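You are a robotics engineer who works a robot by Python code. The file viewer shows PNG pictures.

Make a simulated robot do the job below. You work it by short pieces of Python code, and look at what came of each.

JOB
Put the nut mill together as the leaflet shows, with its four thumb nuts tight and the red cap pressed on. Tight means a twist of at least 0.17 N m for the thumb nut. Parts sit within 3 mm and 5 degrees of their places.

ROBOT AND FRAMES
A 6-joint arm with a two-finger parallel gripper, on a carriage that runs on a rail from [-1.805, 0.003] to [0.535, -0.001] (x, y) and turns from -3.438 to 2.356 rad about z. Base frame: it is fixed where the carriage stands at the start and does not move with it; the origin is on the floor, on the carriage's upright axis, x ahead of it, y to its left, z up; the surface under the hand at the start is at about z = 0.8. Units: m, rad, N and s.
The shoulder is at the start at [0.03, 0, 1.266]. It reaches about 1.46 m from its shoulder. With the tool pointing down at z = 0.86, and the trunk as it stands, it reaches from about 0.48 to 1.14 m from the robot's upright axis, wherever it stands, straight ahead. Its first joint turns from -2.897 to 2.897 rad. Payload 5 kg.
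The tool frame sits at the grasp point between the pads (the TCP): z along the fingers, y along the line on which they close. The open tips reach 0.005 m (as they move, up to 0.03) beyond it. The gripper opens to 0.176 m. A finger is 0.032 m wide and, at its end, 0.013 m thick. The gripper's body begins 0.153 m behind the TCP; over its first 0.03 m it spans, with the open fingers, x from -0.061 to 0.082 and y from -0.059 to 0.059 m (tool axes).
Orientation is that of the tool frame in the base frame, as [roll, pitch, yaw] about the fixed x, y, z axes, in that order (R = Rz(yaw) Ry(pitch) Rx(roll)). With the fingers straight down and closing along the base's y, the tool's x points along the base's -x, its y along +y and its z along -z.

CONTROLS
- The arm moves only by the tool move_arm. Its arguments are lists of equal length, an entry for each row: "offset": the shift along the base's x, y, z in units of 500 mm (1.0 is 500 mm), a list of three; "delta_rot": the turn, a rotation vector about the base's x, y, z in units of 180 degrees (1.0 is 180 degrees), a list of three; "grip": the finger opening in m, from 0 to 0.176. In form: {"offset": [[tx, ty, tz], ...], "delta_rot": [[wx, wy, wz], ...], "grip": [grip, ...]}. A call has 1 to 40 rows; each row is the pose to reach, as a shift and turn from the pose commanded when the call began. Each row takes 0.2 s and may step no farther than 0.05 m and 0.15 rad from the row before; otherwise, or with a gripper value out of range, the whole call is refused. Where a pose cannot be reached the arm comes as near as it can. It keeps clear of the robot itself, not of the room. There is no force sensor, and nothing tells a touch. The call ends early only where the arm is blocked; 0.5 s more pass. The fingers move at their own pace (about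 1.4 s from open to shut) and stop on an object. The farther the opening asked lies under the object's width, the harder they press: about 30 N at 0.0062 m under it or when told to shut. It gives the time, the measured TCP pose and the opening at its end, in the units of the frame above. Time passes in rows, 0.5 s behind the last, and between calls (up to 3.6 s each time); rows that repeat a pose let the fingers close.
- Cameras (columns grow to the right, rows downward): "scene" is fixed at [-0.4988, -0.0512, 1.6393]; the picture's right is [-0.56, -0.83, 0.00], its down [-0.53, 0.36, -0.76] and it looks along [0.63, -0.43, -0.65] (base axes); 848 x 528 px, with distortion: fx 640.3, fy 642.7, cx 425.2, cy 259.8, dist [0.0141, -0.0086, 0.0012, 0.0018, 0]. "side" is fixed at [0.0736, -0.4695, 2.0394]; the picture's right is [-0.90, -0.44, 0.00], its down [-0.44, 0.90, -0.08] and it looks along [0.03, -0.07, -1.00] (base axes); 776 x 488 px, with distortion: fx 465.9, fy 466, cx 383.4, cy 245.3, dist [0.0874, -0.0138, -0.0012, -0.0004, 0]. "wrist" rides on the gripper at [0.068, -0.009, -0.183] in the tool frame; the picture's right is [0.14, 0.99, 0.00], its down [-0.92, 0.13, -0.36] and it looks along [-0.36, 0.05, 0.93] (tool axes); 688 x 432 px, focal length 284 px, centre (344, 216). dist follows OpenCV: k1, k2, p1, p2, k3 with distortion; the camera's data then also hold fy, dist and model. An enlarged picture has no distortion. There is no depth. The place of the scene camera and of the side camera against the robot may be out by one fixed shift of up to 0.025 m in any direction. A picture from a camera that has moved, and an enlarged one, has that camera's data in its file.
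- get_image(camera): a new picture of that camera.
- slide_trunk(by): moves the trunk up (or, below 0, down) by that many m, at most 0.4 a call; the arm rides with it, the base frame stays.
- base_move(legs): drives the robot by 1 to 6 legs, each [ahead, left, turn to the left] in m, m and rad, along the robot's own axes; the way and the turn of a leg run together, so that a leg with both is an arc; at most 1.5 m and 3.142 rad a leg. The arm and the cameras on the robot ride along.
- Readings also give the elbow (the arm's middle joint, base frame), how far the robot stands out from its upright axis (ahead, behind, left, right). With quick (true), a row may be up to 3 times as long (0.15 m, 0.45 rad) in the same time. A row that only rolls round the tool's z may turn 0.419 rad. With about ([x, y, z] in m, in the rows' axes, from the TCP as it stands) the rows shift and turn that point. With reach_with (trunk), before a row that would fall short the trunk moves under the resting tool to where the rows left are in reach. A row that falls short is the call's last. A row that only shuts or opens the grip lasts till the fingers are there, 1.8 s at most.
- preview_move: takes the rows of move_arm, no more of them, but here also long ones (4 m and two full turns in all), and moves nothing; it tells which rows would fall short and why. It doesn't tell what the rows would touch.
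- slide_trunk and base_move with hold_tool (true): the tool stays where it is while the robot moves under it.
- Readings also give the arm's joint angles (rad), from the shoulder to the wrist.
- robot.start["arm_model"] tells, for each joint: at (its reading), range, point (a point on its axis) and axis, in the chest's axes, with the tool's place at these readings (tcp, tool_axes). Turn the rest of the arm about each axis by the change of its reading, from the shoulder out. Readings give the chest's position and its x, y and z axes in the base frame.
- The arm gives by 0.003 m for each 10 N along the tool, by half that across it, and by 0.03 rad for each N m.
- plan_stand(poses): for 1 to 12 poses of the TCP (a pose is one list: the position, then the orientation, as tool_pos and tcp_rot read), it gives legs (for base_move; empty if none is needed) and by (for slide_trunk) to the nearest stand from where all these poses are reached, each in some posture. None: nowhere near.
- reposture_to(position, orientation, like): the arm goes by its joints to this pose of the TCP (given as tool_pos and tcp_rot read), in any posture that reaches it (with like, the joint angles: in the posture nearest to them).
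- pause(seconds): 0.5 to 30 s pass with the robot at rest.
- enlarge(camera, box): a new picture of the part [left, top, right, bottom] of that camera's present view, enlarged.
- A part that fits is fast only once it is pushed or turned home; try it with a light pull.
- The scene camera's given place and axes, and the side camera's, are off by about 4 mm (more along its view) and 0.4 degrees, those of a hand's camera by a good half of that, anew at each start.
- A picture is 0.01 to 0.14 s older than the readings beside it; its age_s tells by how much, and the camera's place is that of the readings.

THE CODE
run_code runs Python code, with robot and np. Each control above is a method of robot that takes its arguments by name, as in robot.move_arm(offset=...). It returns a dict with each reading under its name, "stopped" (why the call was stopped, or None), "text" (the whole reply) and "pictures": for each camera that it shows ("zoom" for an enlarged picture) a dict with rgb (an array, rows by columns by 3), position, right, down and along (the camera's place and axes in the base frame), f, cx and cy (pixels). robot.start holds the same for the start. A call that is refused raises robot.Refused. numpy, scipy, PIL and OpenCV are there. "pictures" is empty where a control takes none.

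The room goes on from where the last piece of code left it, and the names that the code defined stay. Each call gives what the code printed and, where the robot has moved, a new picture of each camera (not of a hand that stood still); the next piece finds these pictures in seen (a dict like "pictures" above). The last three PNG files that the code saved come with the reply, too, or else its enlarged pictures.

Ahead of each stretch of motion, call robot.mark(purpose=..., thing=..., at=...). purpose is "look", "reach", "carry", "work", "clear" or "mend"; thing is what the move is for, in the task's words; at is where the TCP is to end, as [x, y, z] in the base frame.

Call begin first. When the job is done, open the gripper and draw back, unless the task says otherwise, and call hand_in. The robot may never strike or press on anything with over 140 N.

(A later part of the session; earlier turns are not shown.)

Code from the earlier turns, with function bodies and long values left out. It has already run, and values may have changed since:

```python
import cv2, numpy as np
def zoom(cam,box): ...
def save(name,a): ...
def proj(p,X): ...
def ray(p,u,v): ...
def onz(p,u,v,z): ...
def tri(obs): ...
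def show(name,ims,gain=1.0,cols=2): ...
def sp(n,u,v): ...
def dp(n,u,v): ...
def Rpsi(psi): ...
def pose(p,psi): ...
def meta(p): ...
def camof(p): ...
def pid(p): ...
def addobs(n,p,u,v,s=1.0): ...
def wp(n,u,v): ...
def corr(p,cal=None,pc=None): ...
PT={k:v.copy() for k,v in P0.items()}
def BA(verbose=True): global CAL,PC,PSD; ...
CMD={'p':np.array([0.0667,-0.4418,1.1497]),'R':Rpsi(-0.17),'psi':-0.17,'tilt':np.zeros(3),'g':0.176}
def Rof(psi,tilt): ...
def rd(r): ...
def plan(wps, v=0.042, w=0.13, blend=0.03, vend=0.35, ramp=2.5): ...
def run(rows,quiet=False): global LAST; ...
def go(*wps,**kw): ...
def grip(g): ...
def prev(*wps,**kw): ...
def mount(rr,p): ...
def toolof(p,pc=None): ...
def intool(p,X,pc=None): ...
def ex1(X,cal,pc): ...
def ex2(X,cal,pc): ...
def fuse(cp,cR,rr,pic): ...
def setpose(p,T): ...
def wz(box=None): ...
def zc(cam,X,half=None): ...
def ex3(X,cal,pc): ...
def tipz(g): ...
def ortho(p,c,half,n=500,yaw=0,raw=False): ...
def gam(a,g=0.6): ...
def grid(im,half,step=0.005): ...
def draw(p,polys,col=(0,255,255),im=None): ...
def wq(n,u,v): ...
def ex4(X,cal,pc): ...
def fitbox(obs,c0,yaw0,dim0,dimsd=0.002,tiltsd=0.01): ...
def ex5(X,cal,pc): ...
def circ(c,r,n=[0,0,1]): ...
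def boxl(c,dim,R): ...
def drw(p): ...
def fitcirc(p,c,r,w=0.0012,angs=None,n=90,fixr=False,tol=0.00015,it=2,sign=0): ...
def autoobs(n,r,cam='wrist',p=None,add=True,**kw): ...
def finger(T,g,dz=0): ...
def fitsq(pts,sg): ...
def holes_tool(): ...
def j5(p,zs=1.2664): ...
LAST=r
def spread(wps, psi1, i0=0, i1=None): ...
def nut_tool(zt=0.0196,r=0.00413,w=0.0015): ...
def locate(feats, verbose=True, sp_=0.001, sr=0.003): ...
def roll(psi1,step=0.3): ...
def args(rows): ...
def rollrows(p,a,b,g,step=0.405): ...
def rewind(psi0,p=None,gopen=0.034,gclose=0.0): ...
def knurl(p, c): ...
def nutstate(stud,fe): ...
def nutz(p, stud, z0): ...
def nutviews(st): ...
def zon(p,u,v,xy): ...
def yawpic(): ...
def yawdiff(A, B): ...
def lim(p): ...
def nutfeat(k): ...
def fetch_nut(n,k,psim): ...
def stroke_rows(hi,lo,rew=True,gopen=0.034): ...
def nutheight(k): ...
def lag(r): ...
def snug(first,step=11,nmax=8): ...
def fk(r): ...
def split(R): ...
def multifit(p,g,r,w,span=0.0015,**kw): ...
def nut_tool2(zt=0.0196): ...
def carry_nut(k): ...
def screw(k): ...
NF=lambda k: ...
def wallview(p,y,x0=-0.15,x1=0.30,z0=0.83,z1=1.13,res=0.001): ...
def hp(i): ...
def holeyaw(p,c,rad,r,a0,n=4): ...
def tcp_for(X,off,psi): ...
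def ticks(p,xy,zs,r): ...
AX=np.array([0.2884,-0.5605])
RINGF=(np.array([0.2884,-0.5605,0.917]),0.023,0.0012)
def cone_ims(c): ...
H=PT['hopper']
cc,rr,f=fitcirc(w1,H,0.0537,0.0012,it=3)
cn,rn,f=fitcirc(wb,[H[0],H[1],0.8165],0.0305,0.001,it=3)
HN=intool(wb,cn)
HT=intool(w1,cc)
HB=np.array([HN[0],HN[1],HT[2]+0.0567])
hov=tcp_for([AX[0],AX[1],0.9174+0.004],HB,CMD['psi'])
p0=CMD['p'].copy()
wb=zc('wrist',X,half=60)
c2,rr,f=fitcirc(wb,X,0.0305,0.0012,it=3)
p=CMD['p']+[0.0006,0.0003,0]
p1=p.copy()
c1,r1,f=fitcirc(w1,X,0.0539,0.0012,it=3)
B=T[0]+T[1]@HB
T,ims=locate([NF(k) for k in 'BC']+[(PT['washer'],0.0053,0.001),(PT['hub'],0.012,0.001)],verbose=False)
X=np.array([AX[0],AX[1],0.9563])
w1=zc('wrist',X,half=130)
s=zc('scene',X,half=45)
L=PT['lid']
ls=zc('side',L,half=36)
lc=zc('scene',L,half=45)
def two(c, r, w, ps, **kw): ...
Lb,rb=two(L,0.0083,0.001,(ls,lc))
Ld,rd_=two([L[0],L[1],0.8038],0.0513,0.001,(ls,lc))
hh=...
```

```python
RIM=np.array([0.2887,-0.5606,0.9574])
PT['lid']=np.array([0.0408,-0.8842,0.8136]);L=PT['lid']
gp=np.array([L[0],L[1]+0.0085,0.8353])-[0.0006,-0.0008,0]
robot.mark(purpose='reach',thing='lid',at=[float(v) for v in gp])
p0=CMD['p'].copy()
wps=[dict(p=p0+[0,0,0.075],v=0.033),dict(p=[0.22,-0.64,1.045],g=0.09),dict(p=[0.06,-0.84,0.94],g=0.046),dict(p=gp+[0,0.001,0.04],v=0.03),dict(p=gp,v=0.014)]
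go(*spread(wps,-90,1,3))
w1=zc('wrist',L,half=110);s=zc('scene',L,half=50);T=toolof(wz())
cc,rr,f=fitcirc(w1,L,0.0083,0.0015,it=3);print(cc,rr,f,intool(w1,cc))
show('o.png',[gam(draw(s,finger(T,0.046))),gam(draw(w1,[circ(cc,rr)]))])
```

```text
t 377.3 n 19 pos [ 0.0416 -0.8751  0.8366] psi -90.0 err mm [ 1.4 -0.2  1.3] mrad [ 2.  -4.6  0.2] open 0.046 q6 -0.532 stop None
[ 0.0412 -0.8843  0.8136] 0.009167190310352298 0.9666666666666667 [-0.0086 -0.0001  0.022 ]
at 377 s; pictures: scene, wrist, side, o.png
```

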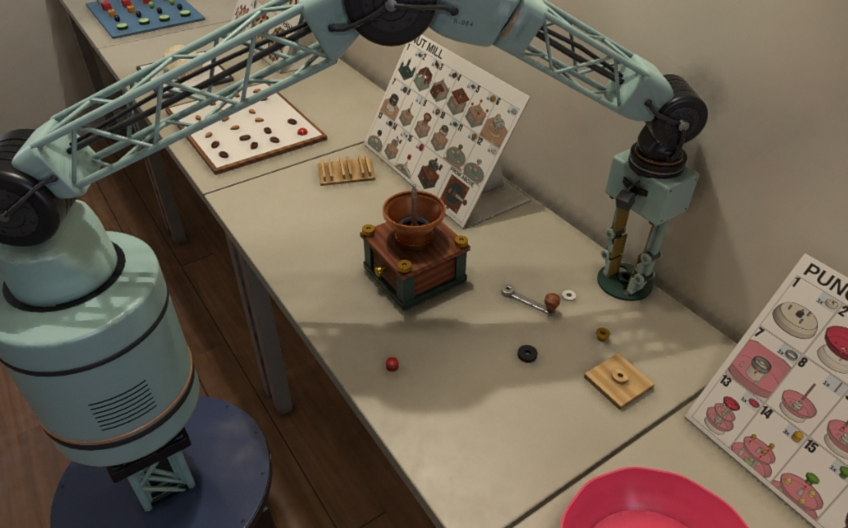

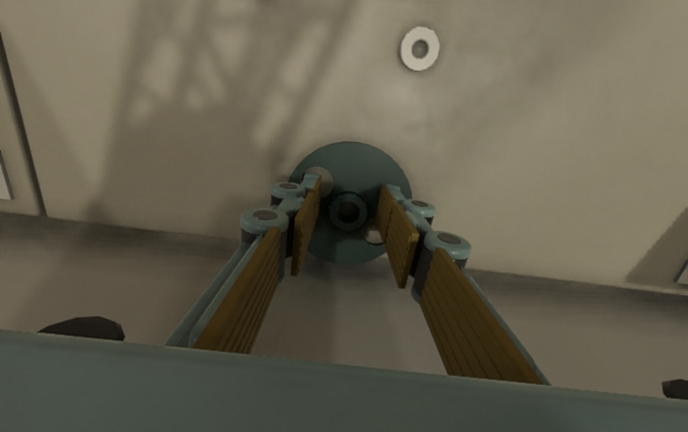

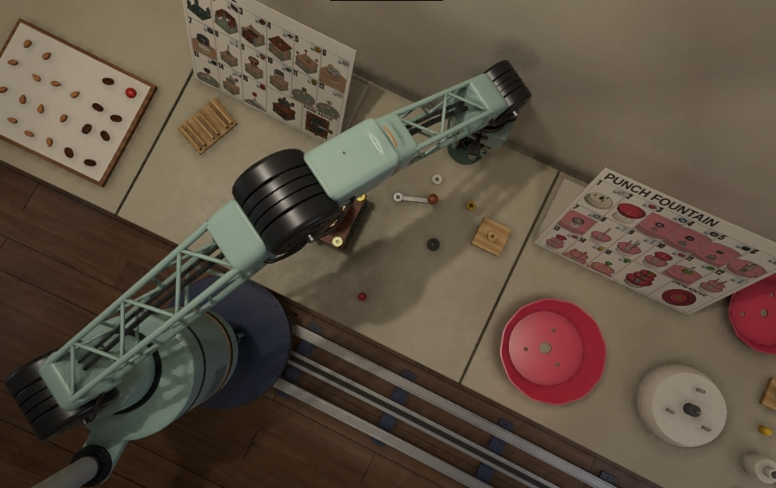

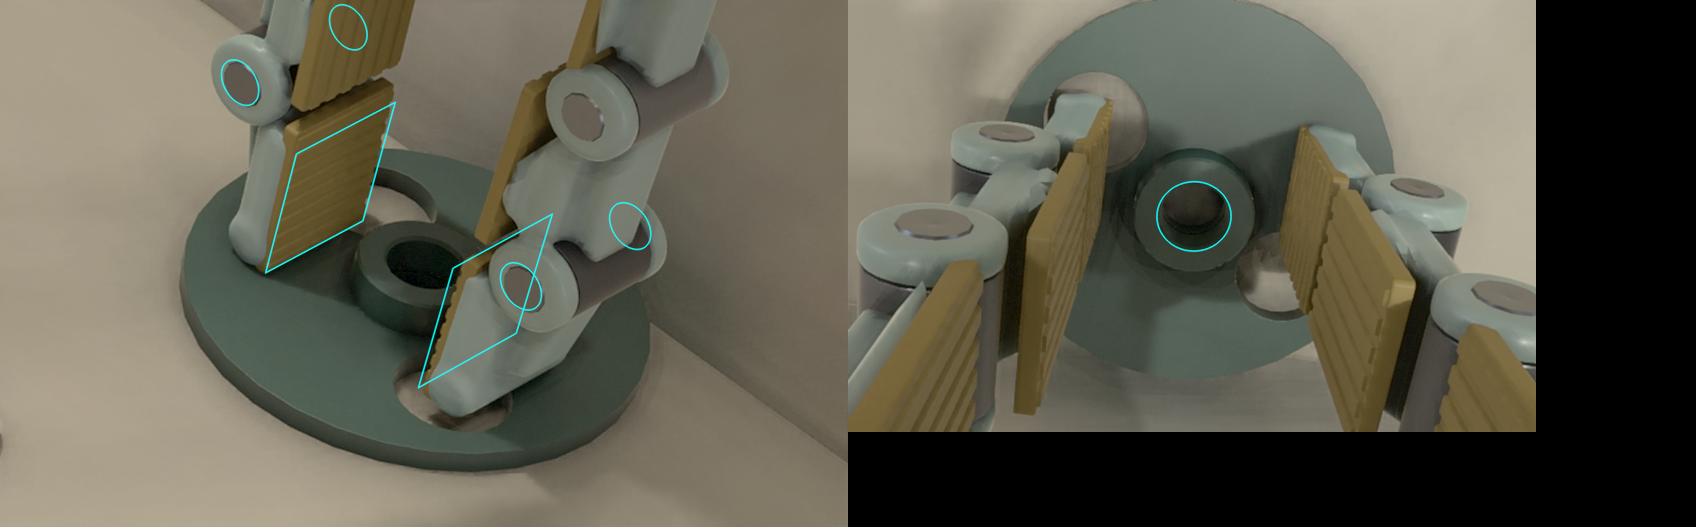

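```python
grip(0.0)
w1=zc('wrist',L,half=45);w2=zc('wrist',L-[0,0,0.01],half=125);T=toolof(wz())
cc,rr,f=fitcirc(w1,L,0.00917,0.001,it=3);LV=intool(w1,cc);print(cc,rr,f,LV)
c1,r1,f=fitcirc(w2,[L[0],L[1],0.8038],0.0518,0.0012,angs=[(50,125),(235,300)],it=3,fixr=True);LD=intool(w2,c1);print(c1,r1,f,LD)
s=zc('scene',L,half=45)
print(fitcirc(s,[0.0134,-0.8656,0.8047],0.0129,0.001,it=3))
show('o.png',[gam(draw(w1,[circ(cc,rr)])),gam(draw(w2,[circ(c1,r1)])),gam(draw(s,[circ(h,0.0127) for h in hh]))])
```

```text
t 378.1 n 1 pos [ 0.0416 -0.8752  0.8367] psi -90.0 err mm [ 1.4 -0.3  1.4] mrad [ 1.  -4.6  0.2] open 0.0292 q6 -0.532 stop None
[ 0.0413 -0.8846  0.8136] 0.008953421097751265 0.7777777777777778 [-0.0088 -0.      0.0221]
[ 0.0409 -0.8835  0.8038] 0.0518 0.5957446808510638 [-0.0078 -0.0005  0.0319]
(array([ 0.0135, -0.8658,  0.8047]), np.float64(0.013008864530396586), np.float64(0.7666666666666667))
at 378 s; pictures: scene, wrist, side, o.png
```

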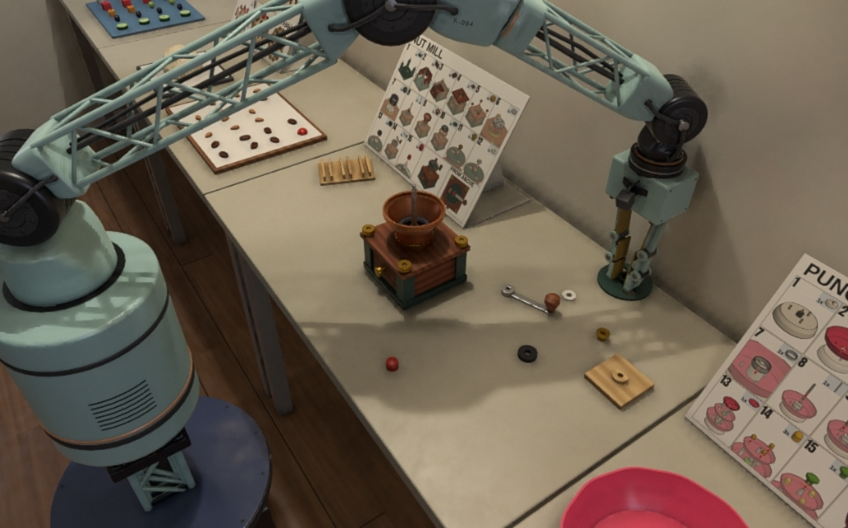

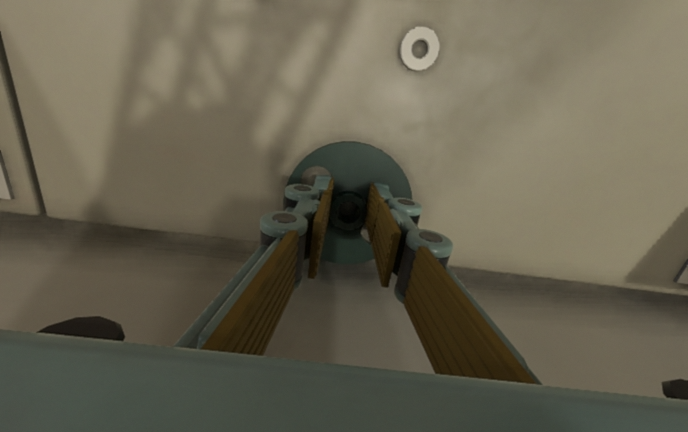

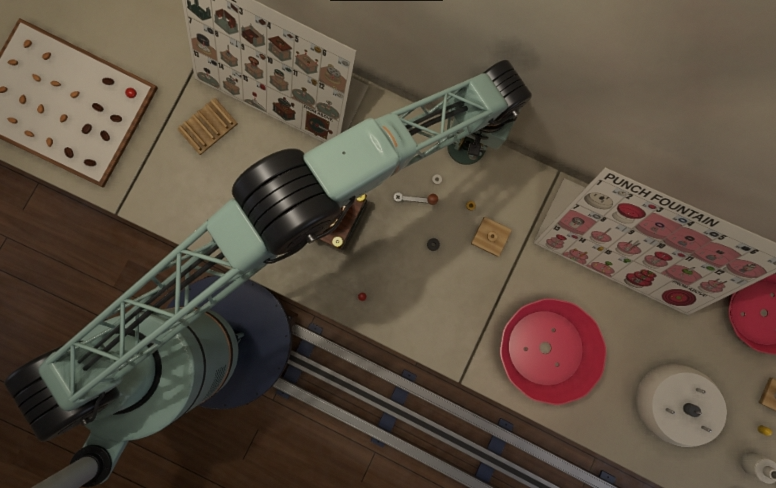

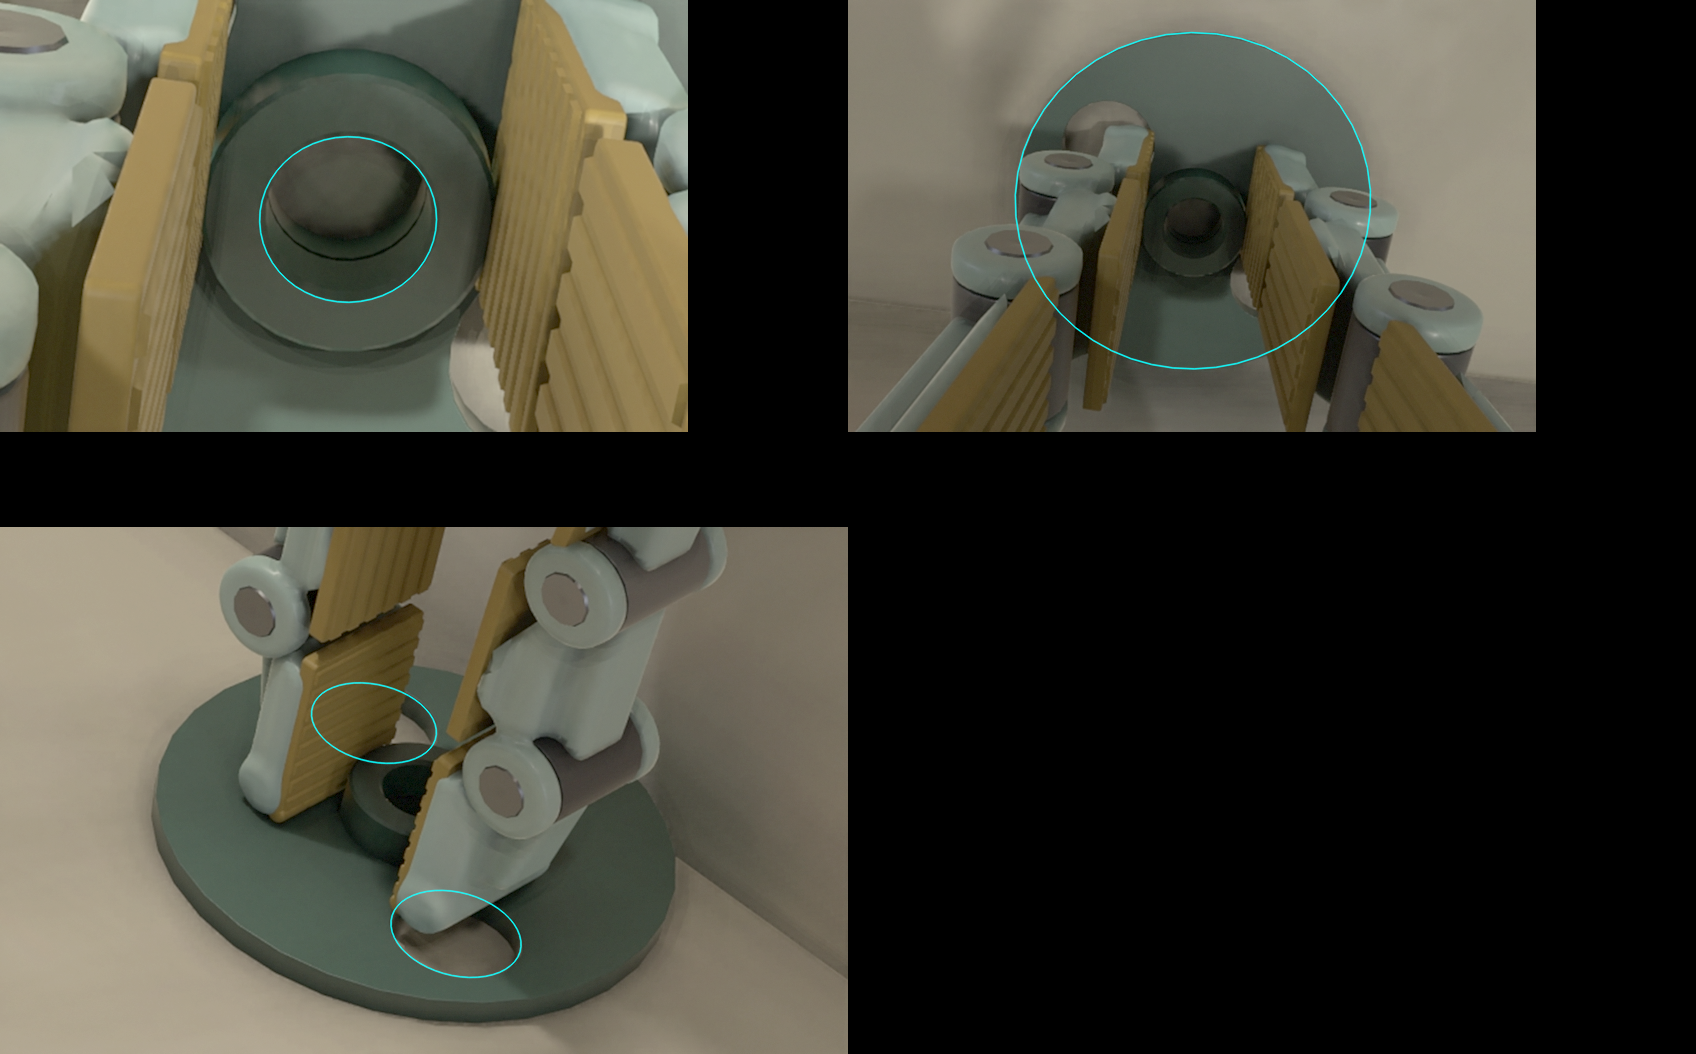

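```python
LV=np.array([-0.0086,-0.0001,0.0221]);psi=-90+32.8
SH=np.array([0.2882,-0.5607,1.0076])
hov=tcp_for([RIM[0]-0.0002,RIM[1],SH[2]+0.005+0.0151],LV,psi);print(hov)
robot.mark(purpose='carry',thing='lid',at=[float(hov[0]),float(hov[1]),0.9885])
p0=CMD['p'].copy()
wps=[dict(p=p0+[0,0.001,0.015],v=0.015),dict(p=[0.06,-0.84,0.92],v=0.03),dict(p=[0.19,-0.66,1.062],v=0.035),dict(p=[hov[0]-0.005,hov[1]-0.005,1.068],v=0.03),dict(p=hov,v=0.01)]
go(*spread(wps,psi,2,4))
FE=[NF(k) for k in 'ABCD']+[(PT['washer'],0.0053,0.001),(PT['hub'],0.012,0.001),(PT['wheel'],0.00608,0.001)]
T,ims=locate(FE)
X=T[0]+T[1]@LV;w1=zc('wrist',X,half=45);c2,rr,f=fitcirc(w1,X,0.00915,0.001,it=3);print('hub',c2,rr,f,intool(w1,c2),'err',np.round((c2-RIM)*1000,2))
s=zc('scene',X-[0,0,0.02],half=55);D_=X-[0,0,0.0098]
print('scene disc',fitcirc(s,D_,0.0518,0.0015,it=3))
hl=[circ(D_+[k*0.0317,0,0.0005],0.0129) for k in(1,-1)]
show('o.png',[gam(draw(s,[circ(D_,0.0518),circ(RIM,0.0538)]+hl)),gam(draw(w1,[circ(c2,rr),circ(SH,0.002)]))])
```

```text
[ 0.283  -0.5521  1.0498]
t 382.5 n 20 pos [ 0.2835 -0.553   1.0498] psi -57.2 err mm [ 0.5 -0.9  0. ] mrad [ 0.3 -4.1 -5.3] open 0.0292 q6 -1.025 stop None
  feat [ 0.3507 -0.6236  0.8988] d [ 0.06 -0.06] r 11.99 inl 0.51 False
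  feat [ 0.2256 -0.6233  0.8988] d [-0.31 -0.03] r 11.95 inl 0.81 True
  feat [ 0.2259 -0.4982  0.8988] d [-0.42  0.1 ] r 11.96 inl 0.93 True
  feat [ 0.3511 -0.4985  0.8988] d [-0.52  0.23] r 11.96 inl 1.0 True
  feat [ 0.0724 -0.7665  0.8036] d [ 0.34 -0.52] r 5.35 inl 1.0 True
  feat [ 0.1447 -0.6773  0.8107] d [-0.23 -0.57] r 12.34 inl 0.77 False
  feat [ 0.0061 -0.6046  0.8077] d [-0.75 -0.98] r 6.07 inl 0.97 True
locate n 5 res [ 0.4  0.6 -0.8  0.1  0.4 -0.4 -1.  -0.3  1.  -0.1] tool-cmd mm [ 0.56 -1.71 -0.25] mrad [-0.2 -4.4 -6.5]
hub [ 0.2884 -0.5613  1.0275] 0.008927432148838288 0.8111111111111111 [-0.0088  0.      0.0221] err [-0.28 -0.65 70.07]
scene disc (array([ 0.2886, -0.5616,  1.0177]), np.float64(0.0518034538798433), np.float64(0.7333333333333333))
at 383 s; pictures: scene, wrist, side, o.png
```

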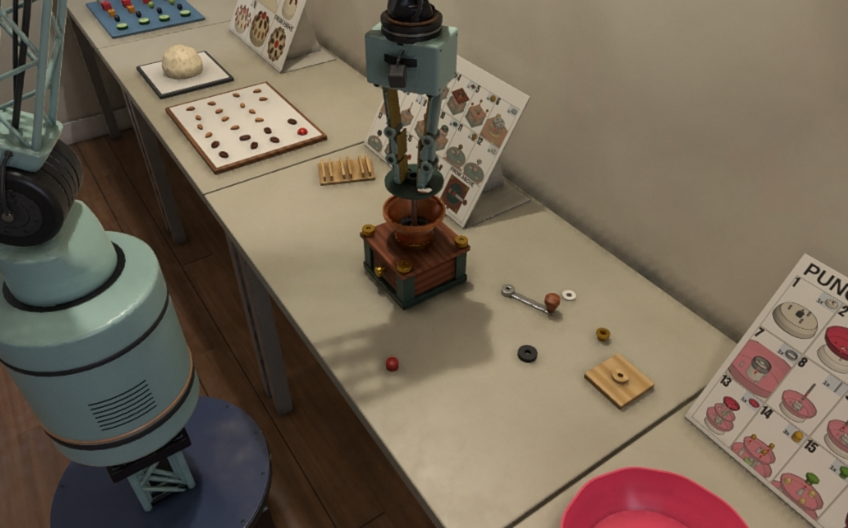

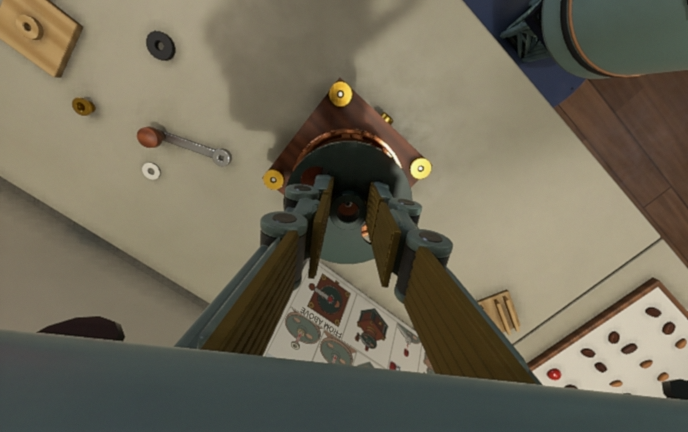

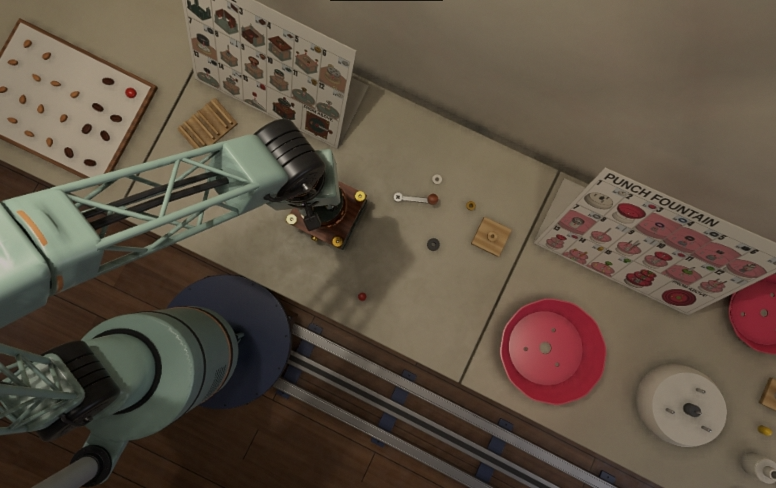

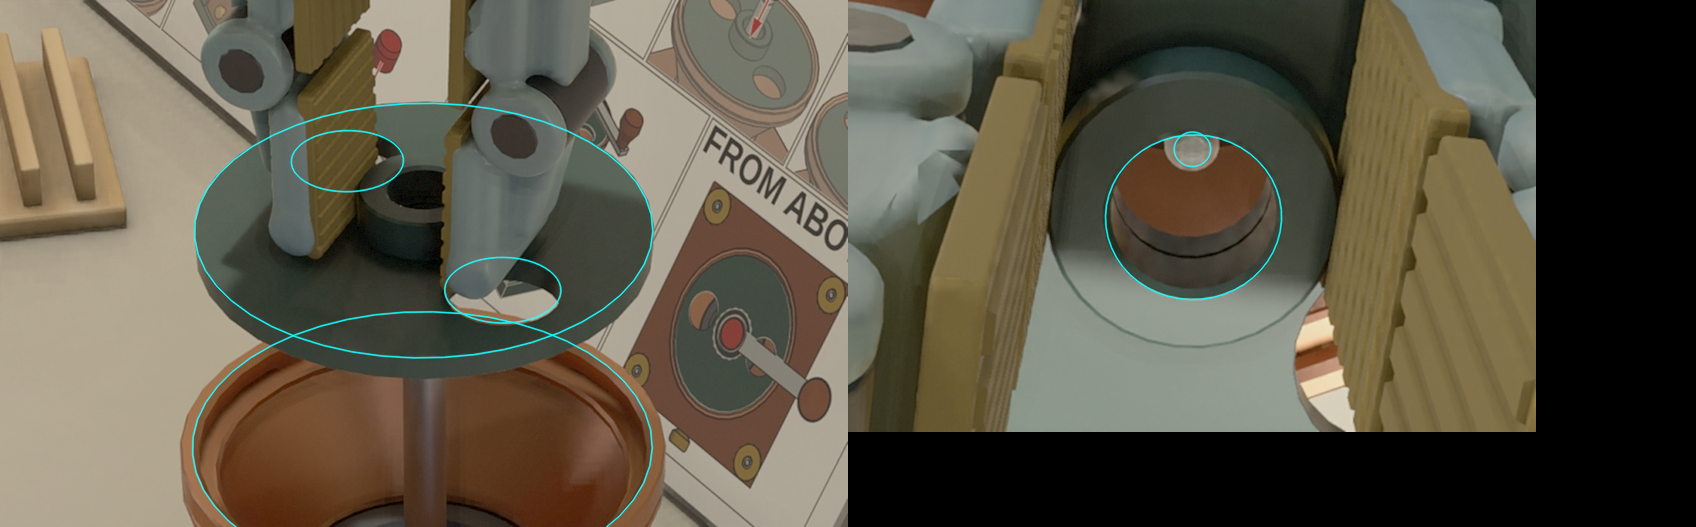

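```python
p=CMD['p']+[0.0001,0.0006,0];p1=p.copy();p1[2]=1.0;p[2]=0.9886
go(dict(p=p1,v=0.014),dict(p=p,v=0.0035))
T,ims=locate(FE,verbose=False)
X=T[0]+T[1]@LV;w1=zc('wrist',X,half=45);c2,rr,f=fitcirc(w1,X,0.00905,0.001,it=3);print('hub',c2,rr,f,intool(w1,c2),'err',np.round((c2-RIM)*1000,2))
s=zc('scene',X-[0,0,0.01],half=45);D_=X-[0,0,0.0098]
show('o.png',[gam(draw(s,[circ(D_,0.0518)])),gam(zc('wrist',D_,half=135)['rgb'])])
```

```text
t 384.5 n 9 pos [ 0.2847 -0.5523  0.9896] psi -57.2 err mm [ 1.6 -0.8  1. ] mrad [ 0.8 -4.9 -5.3] open 0.0292 q6 -1.025 stop None
locate n 5 res [ 0.8  0.1 -0.6  0.3  0.2  0.  -0.2 -0.5 -0.2 -0.1] tool-cmd mm [ 1.38 -1.46  0.02] mrad [ 1.7 -2.  -5.5]
hub [ 0.289  -0.56    0.9665] 0.008364478666779585 0.8222222222222222 [-0.0083 -0.0001  0.0221] err [0.25 0.64 9.12]
at 385 s; pictures: scene, wrist, side, o.png
```

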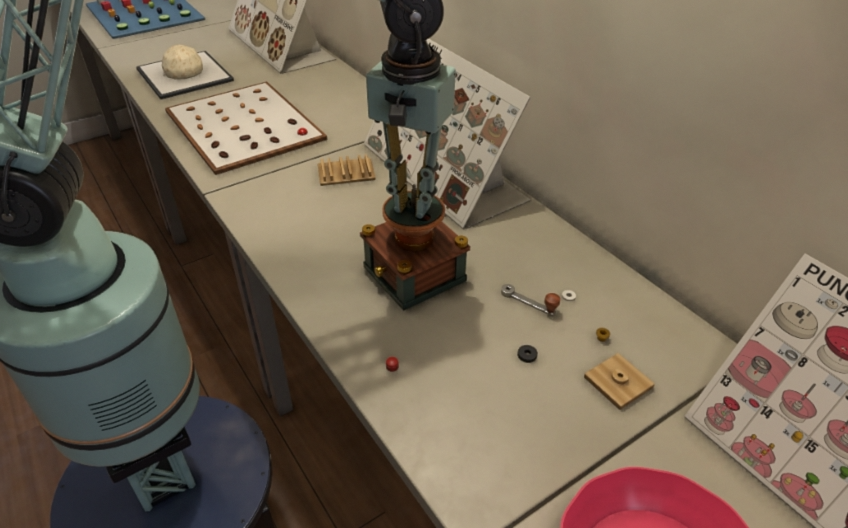

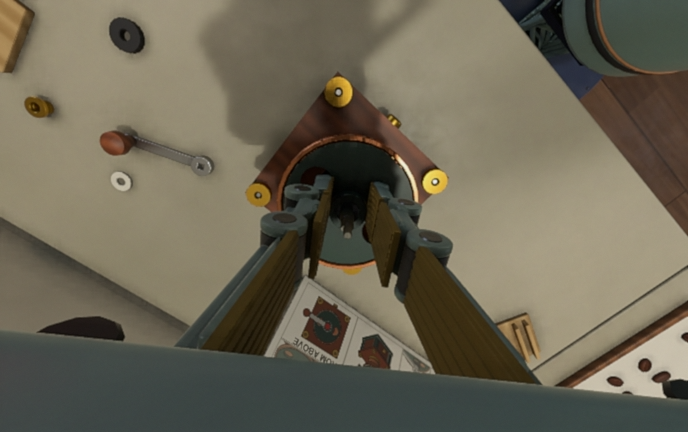

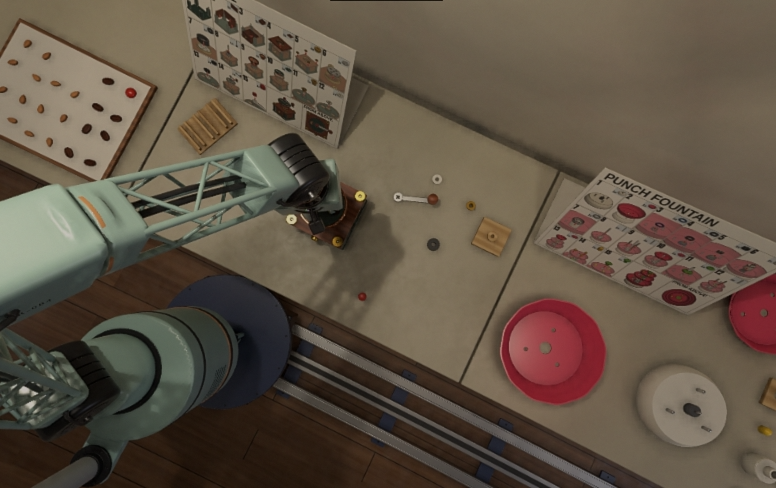

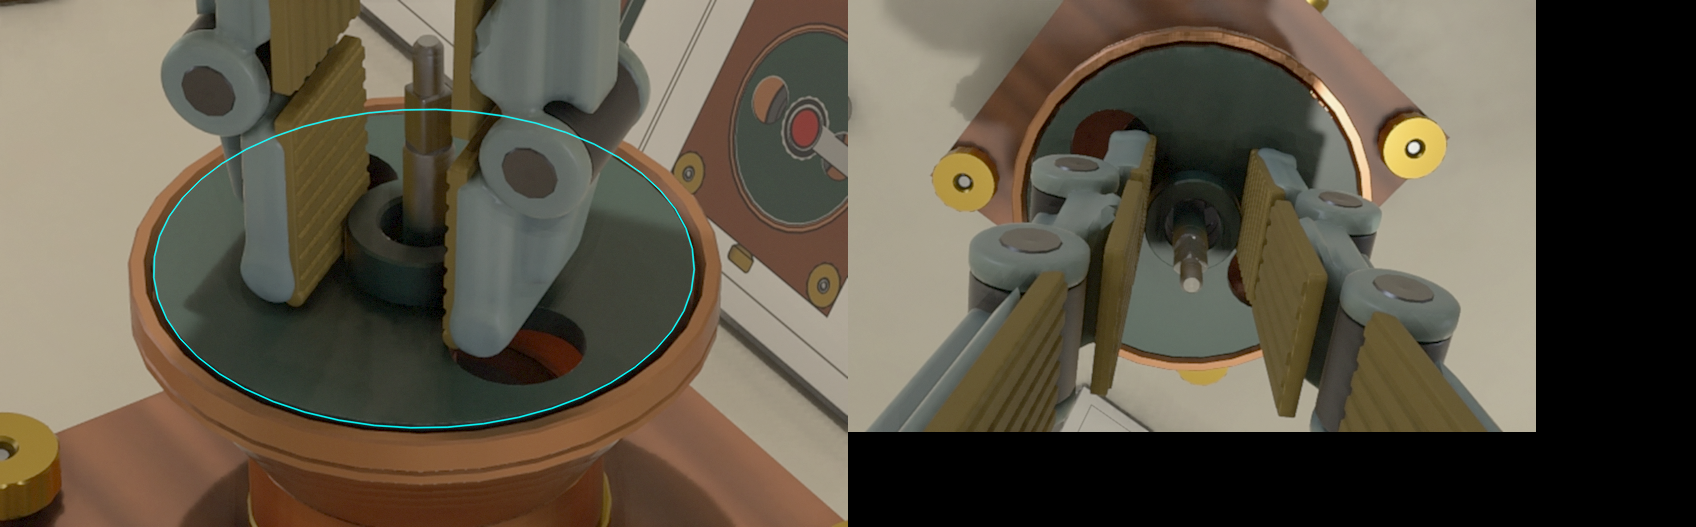

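```python
robot.mark(purpose='clear',thing='lid',at=[float(v) for v in CMD['p']])
grip(0.044)
T,ims=locate(FE,verbose=False)
X=np.array([RIM[0],RIM[1],0.9665]);w1=zc('wrist',X+[0,0,0.012],half=55);s=zc('scene',X+[0,0,0.015],half=30)
c2,rr,f=fitcirc(w1,X,0.0145,0.001,it=3);print('hub outer',c2,rr,f)
c3,r3,f=fitcirc(w1,SH,0.00205,0.001,it=3);print('tip',c3,r3,f)
B_=PT['bush'];bs=zc('side',B_,half=14);bc=zc('scene',B_,half=22)
Bb,rb=two(B_,0.0059,0.0007,(bs,bc));Bo,ro=two(B_,0.0113,0.0007,(bs,bc))
show('o.png',[gam(draw(w1,[circ(c2,rr),circ(c3,r3)])),gam(draw(s,[circ(c2,rr),circ(c3,r3)])),gam(draw(bc,[circ(Bb,rb),circ(Bo,ro),circ(Bo-[0,0,0.0035],0.012),circ([Bo[0],Bo[1],0.7995],0.0078)])),gam(draw(bs,[circ(Bb,rb),circ(Bo,ro)]))])
```

```text
t 385.1 n 1 pos [ 0.2847 -0.5524  0.9894] psi -57.2 err mm [ 1.6 -0.9  0.8] mrad [ 0.3 -4.1 -5.3] open 0.0438 q6 -1.026 stop None
locate n 4 res [ 0.9  0.1 -0.7  0.3  0.2  0.  -0.4 -0.5] tool-cmd mm [ 1.43 -1.59 -0.18] mrad [ 1.  -1.8 -5.3]
hub outer [ 0.2887 -0.5599  0.9665] 0.014357750682285283 0.7111111111111111
tip [ 0.2885 -0.561   1.0076] 0.0020154771003347287 1.0
[-0.0377 -0.7396  0.8143] [0.05 0.05] [(np.float64(6.14), np.float64(0.98)), (np.float64(6.14), np.float64(0.96))]
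[-0.0376 -0.7398  0.8139] [0.1 0.1] [(np.float64(11.57), np.float64(0.84)), (np.float64(11.38), np.float64(0.8))]
at 385 s; pictures: scene, wrist, side, o.png
```

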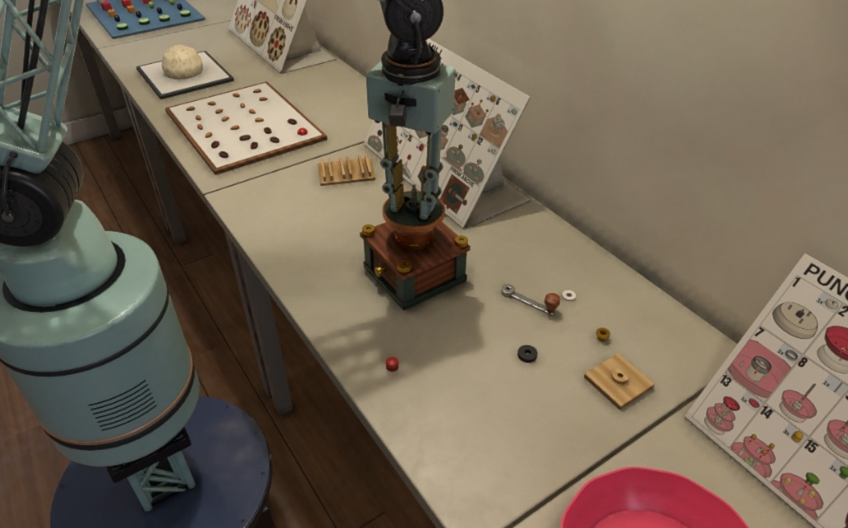

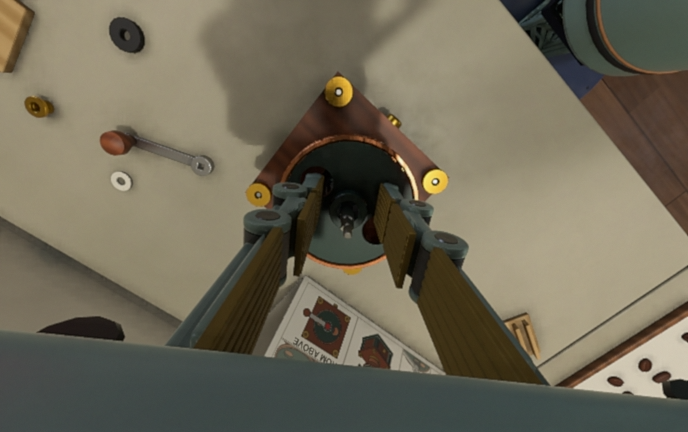

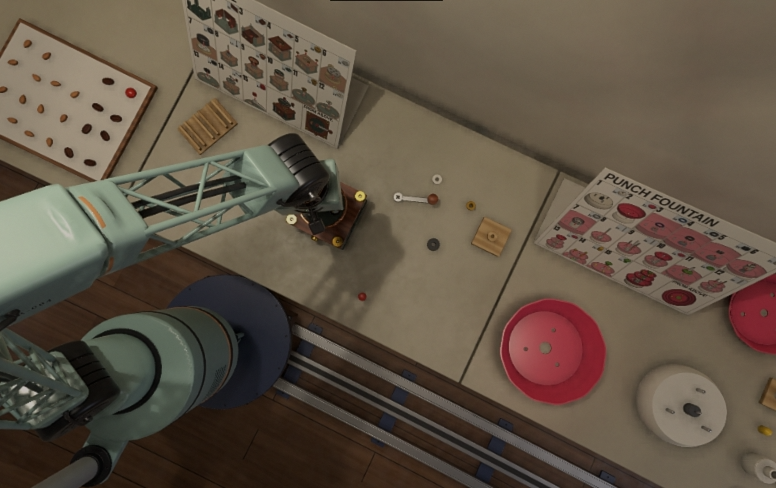

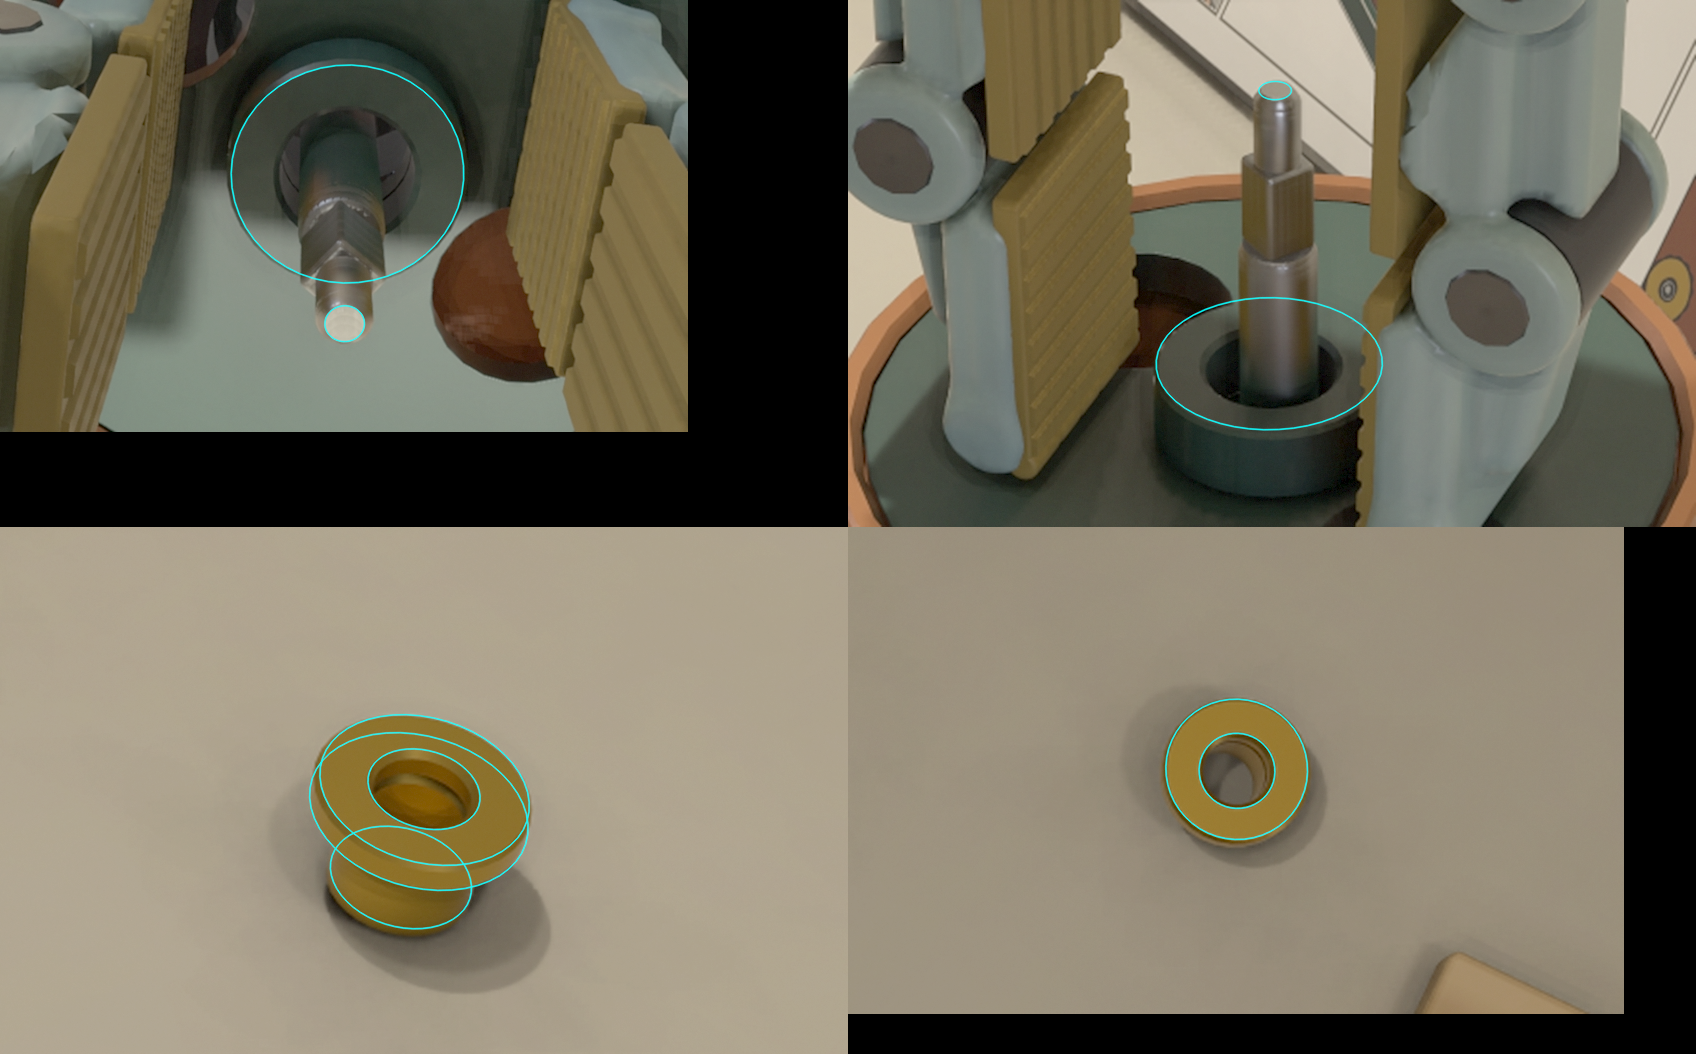

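```python
HUBC=np.array([0.2887,-0.5600,0.9665]);SH=np.array([0.2885,-0.5610,1.0076])
PT['bush']=np.array([-0.0377,-0.7396,0.8143]);B_=PT['bush']
def fetch(X,z,psi,g,thing,off=np.array([0.0008,-0.0008,0.0004]),up=1.048,dx=0.0):
    gp=np.array([X[0],X[1],z])-off-Rpsi(psi).apply([dx,0,0])
    robot.mark(purpose='reach',thing=thing,at=[float(v) for v in gp])
    p0=CMD['p'].copy();u=(gp-p0)[:2];D=np.linalg.norm(u);u/=D
    wps=[dict(p=[p0[0],p0[1],up],v=0.028),dict(p=np.r_[p0[:2]+u*0.10,up],g=g),dict(p=np.r_[gp[:2]-u*0.012,0.93]),dict(p=gp+[0,0,0.035],v=0.03),dict(p=gp,v=0.014)]
    return go(*spread(wps,psi,1,3))
fetch(B_,0.8385,-45,0.040,'bushing')
w1=zc('wrist',B_,half=45);s=zc('scene',B_,half=30);T=toolof(wz())
cc,rr,f=fitcirc(w1,B_,0.00614,0.0015,it=3);print(cc,rr,f,intool(w1,cc))
show('o.png',[gam(draw(s,finger(T,0.040))),gam(draw(w1,[circ(cc,rr)]))])
```

```text
t 389.1 n 18 pos [-0.0374 -0.7401  0.8388] psi -45.0 err mm [ 1.1 -1.3  0.7] mrad [ 1.8 -3.2 -1.2] open 0.0406 q6 -1.457 stop None
[-0.0369 -0.7399  0.8143] 0.006181223512820941 0.9777777777777777 [-0.0004  0.0007  0.024 ]
at 389 s; pictures: scene, wrist, side, o.png
```

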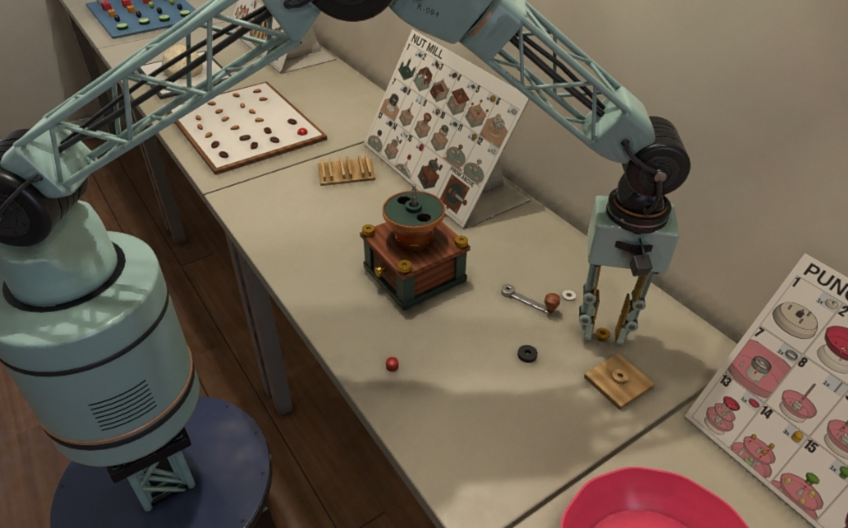

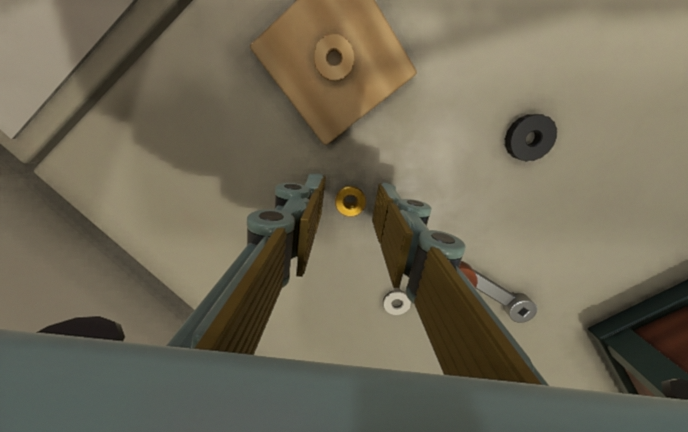

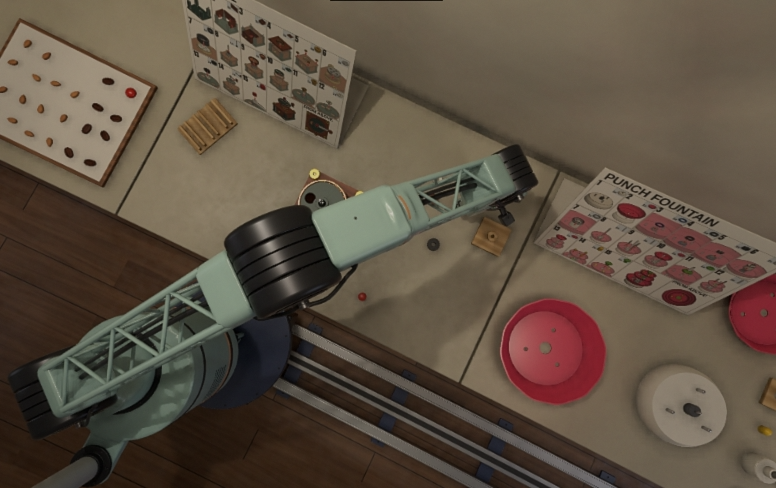

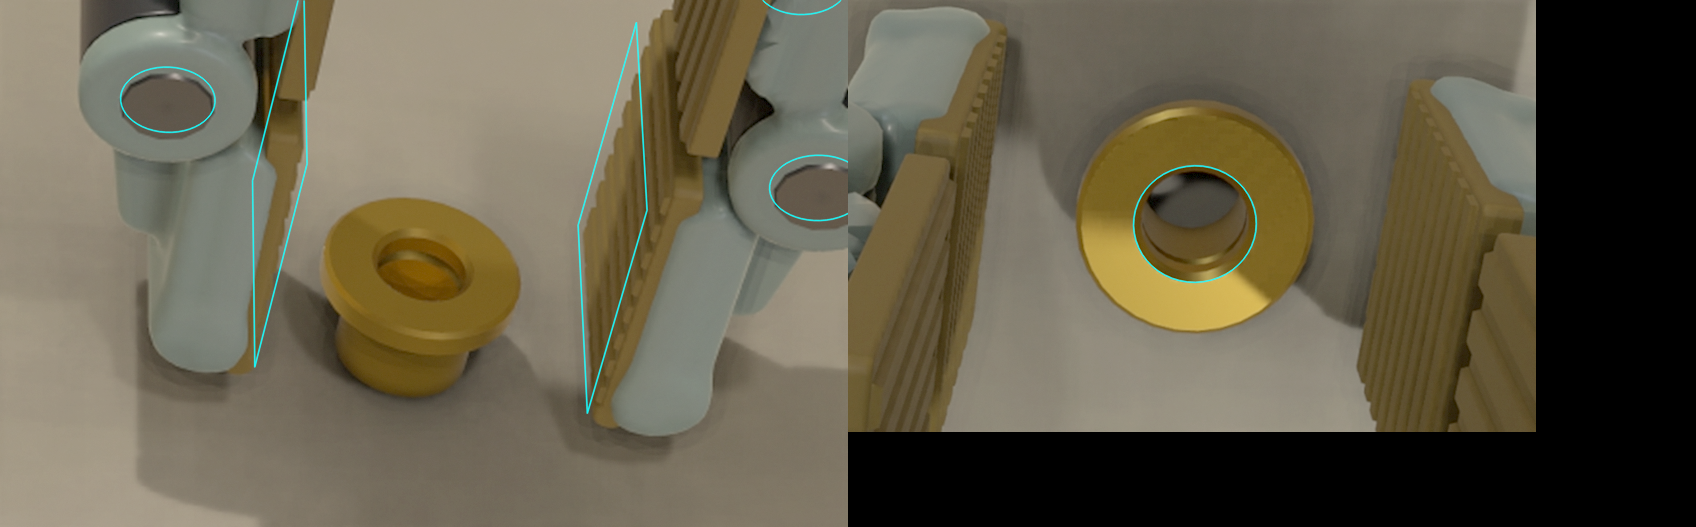

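```python
d=Rpsi(-45).apply([0,0.0007,0])+[0,0,0.0004]
go(dict(p=CMD['p']+d,g=0.029));grip(0.0)
w1=zc('wrist',B_,half=40);s=zc('scene',B_,half=24);T=toolof(wz())
cc,rr,f=fitcirc(w1,B_,0.00614,0.0015,it=3);BV=intool(w1,cc);print(cc,rr,f,BV)
c_s,r_s,f=fitcirc(s,B_,0.00614,0.001,it=3);print(c_s,r_s,f)
show('o.png',[gam(draw(s,finger(T,LAST['opening'])+[circ(c_s,r_s)])),gam(draw(w1,[circ(cc,rr),circ(cc-[0,0,0.015],0.0053)]))])
```

```text
t 390.1 n 2 pos [-0.0373 -0.7393  0.8395] psi -45.0 err mm [ 0.7 -1.   1. ] mrad [ 1.8 -3.2 -1.2] open 0.0289 q6 -1.457 stop None
t 390.7 n 1 pos [-0.0373 -0.7393  0.8396] psi -45.0 err mm [ 0.7 -1.   1.1] mrad [ 1.8 -3.2 -1.2] open 0.0236 q6 -1.457 stop None
[-0.0368 -0.7402  0.8143] 0.005902905177911215 0.7444444444444445 [-0.0009 -0.0002  0.0246]
[-0.0373 -0.7392  0.8143] 0.00612415398875491 0.9888888888888889
at 391 s; pictures: scene, wrist, side, o.png
```

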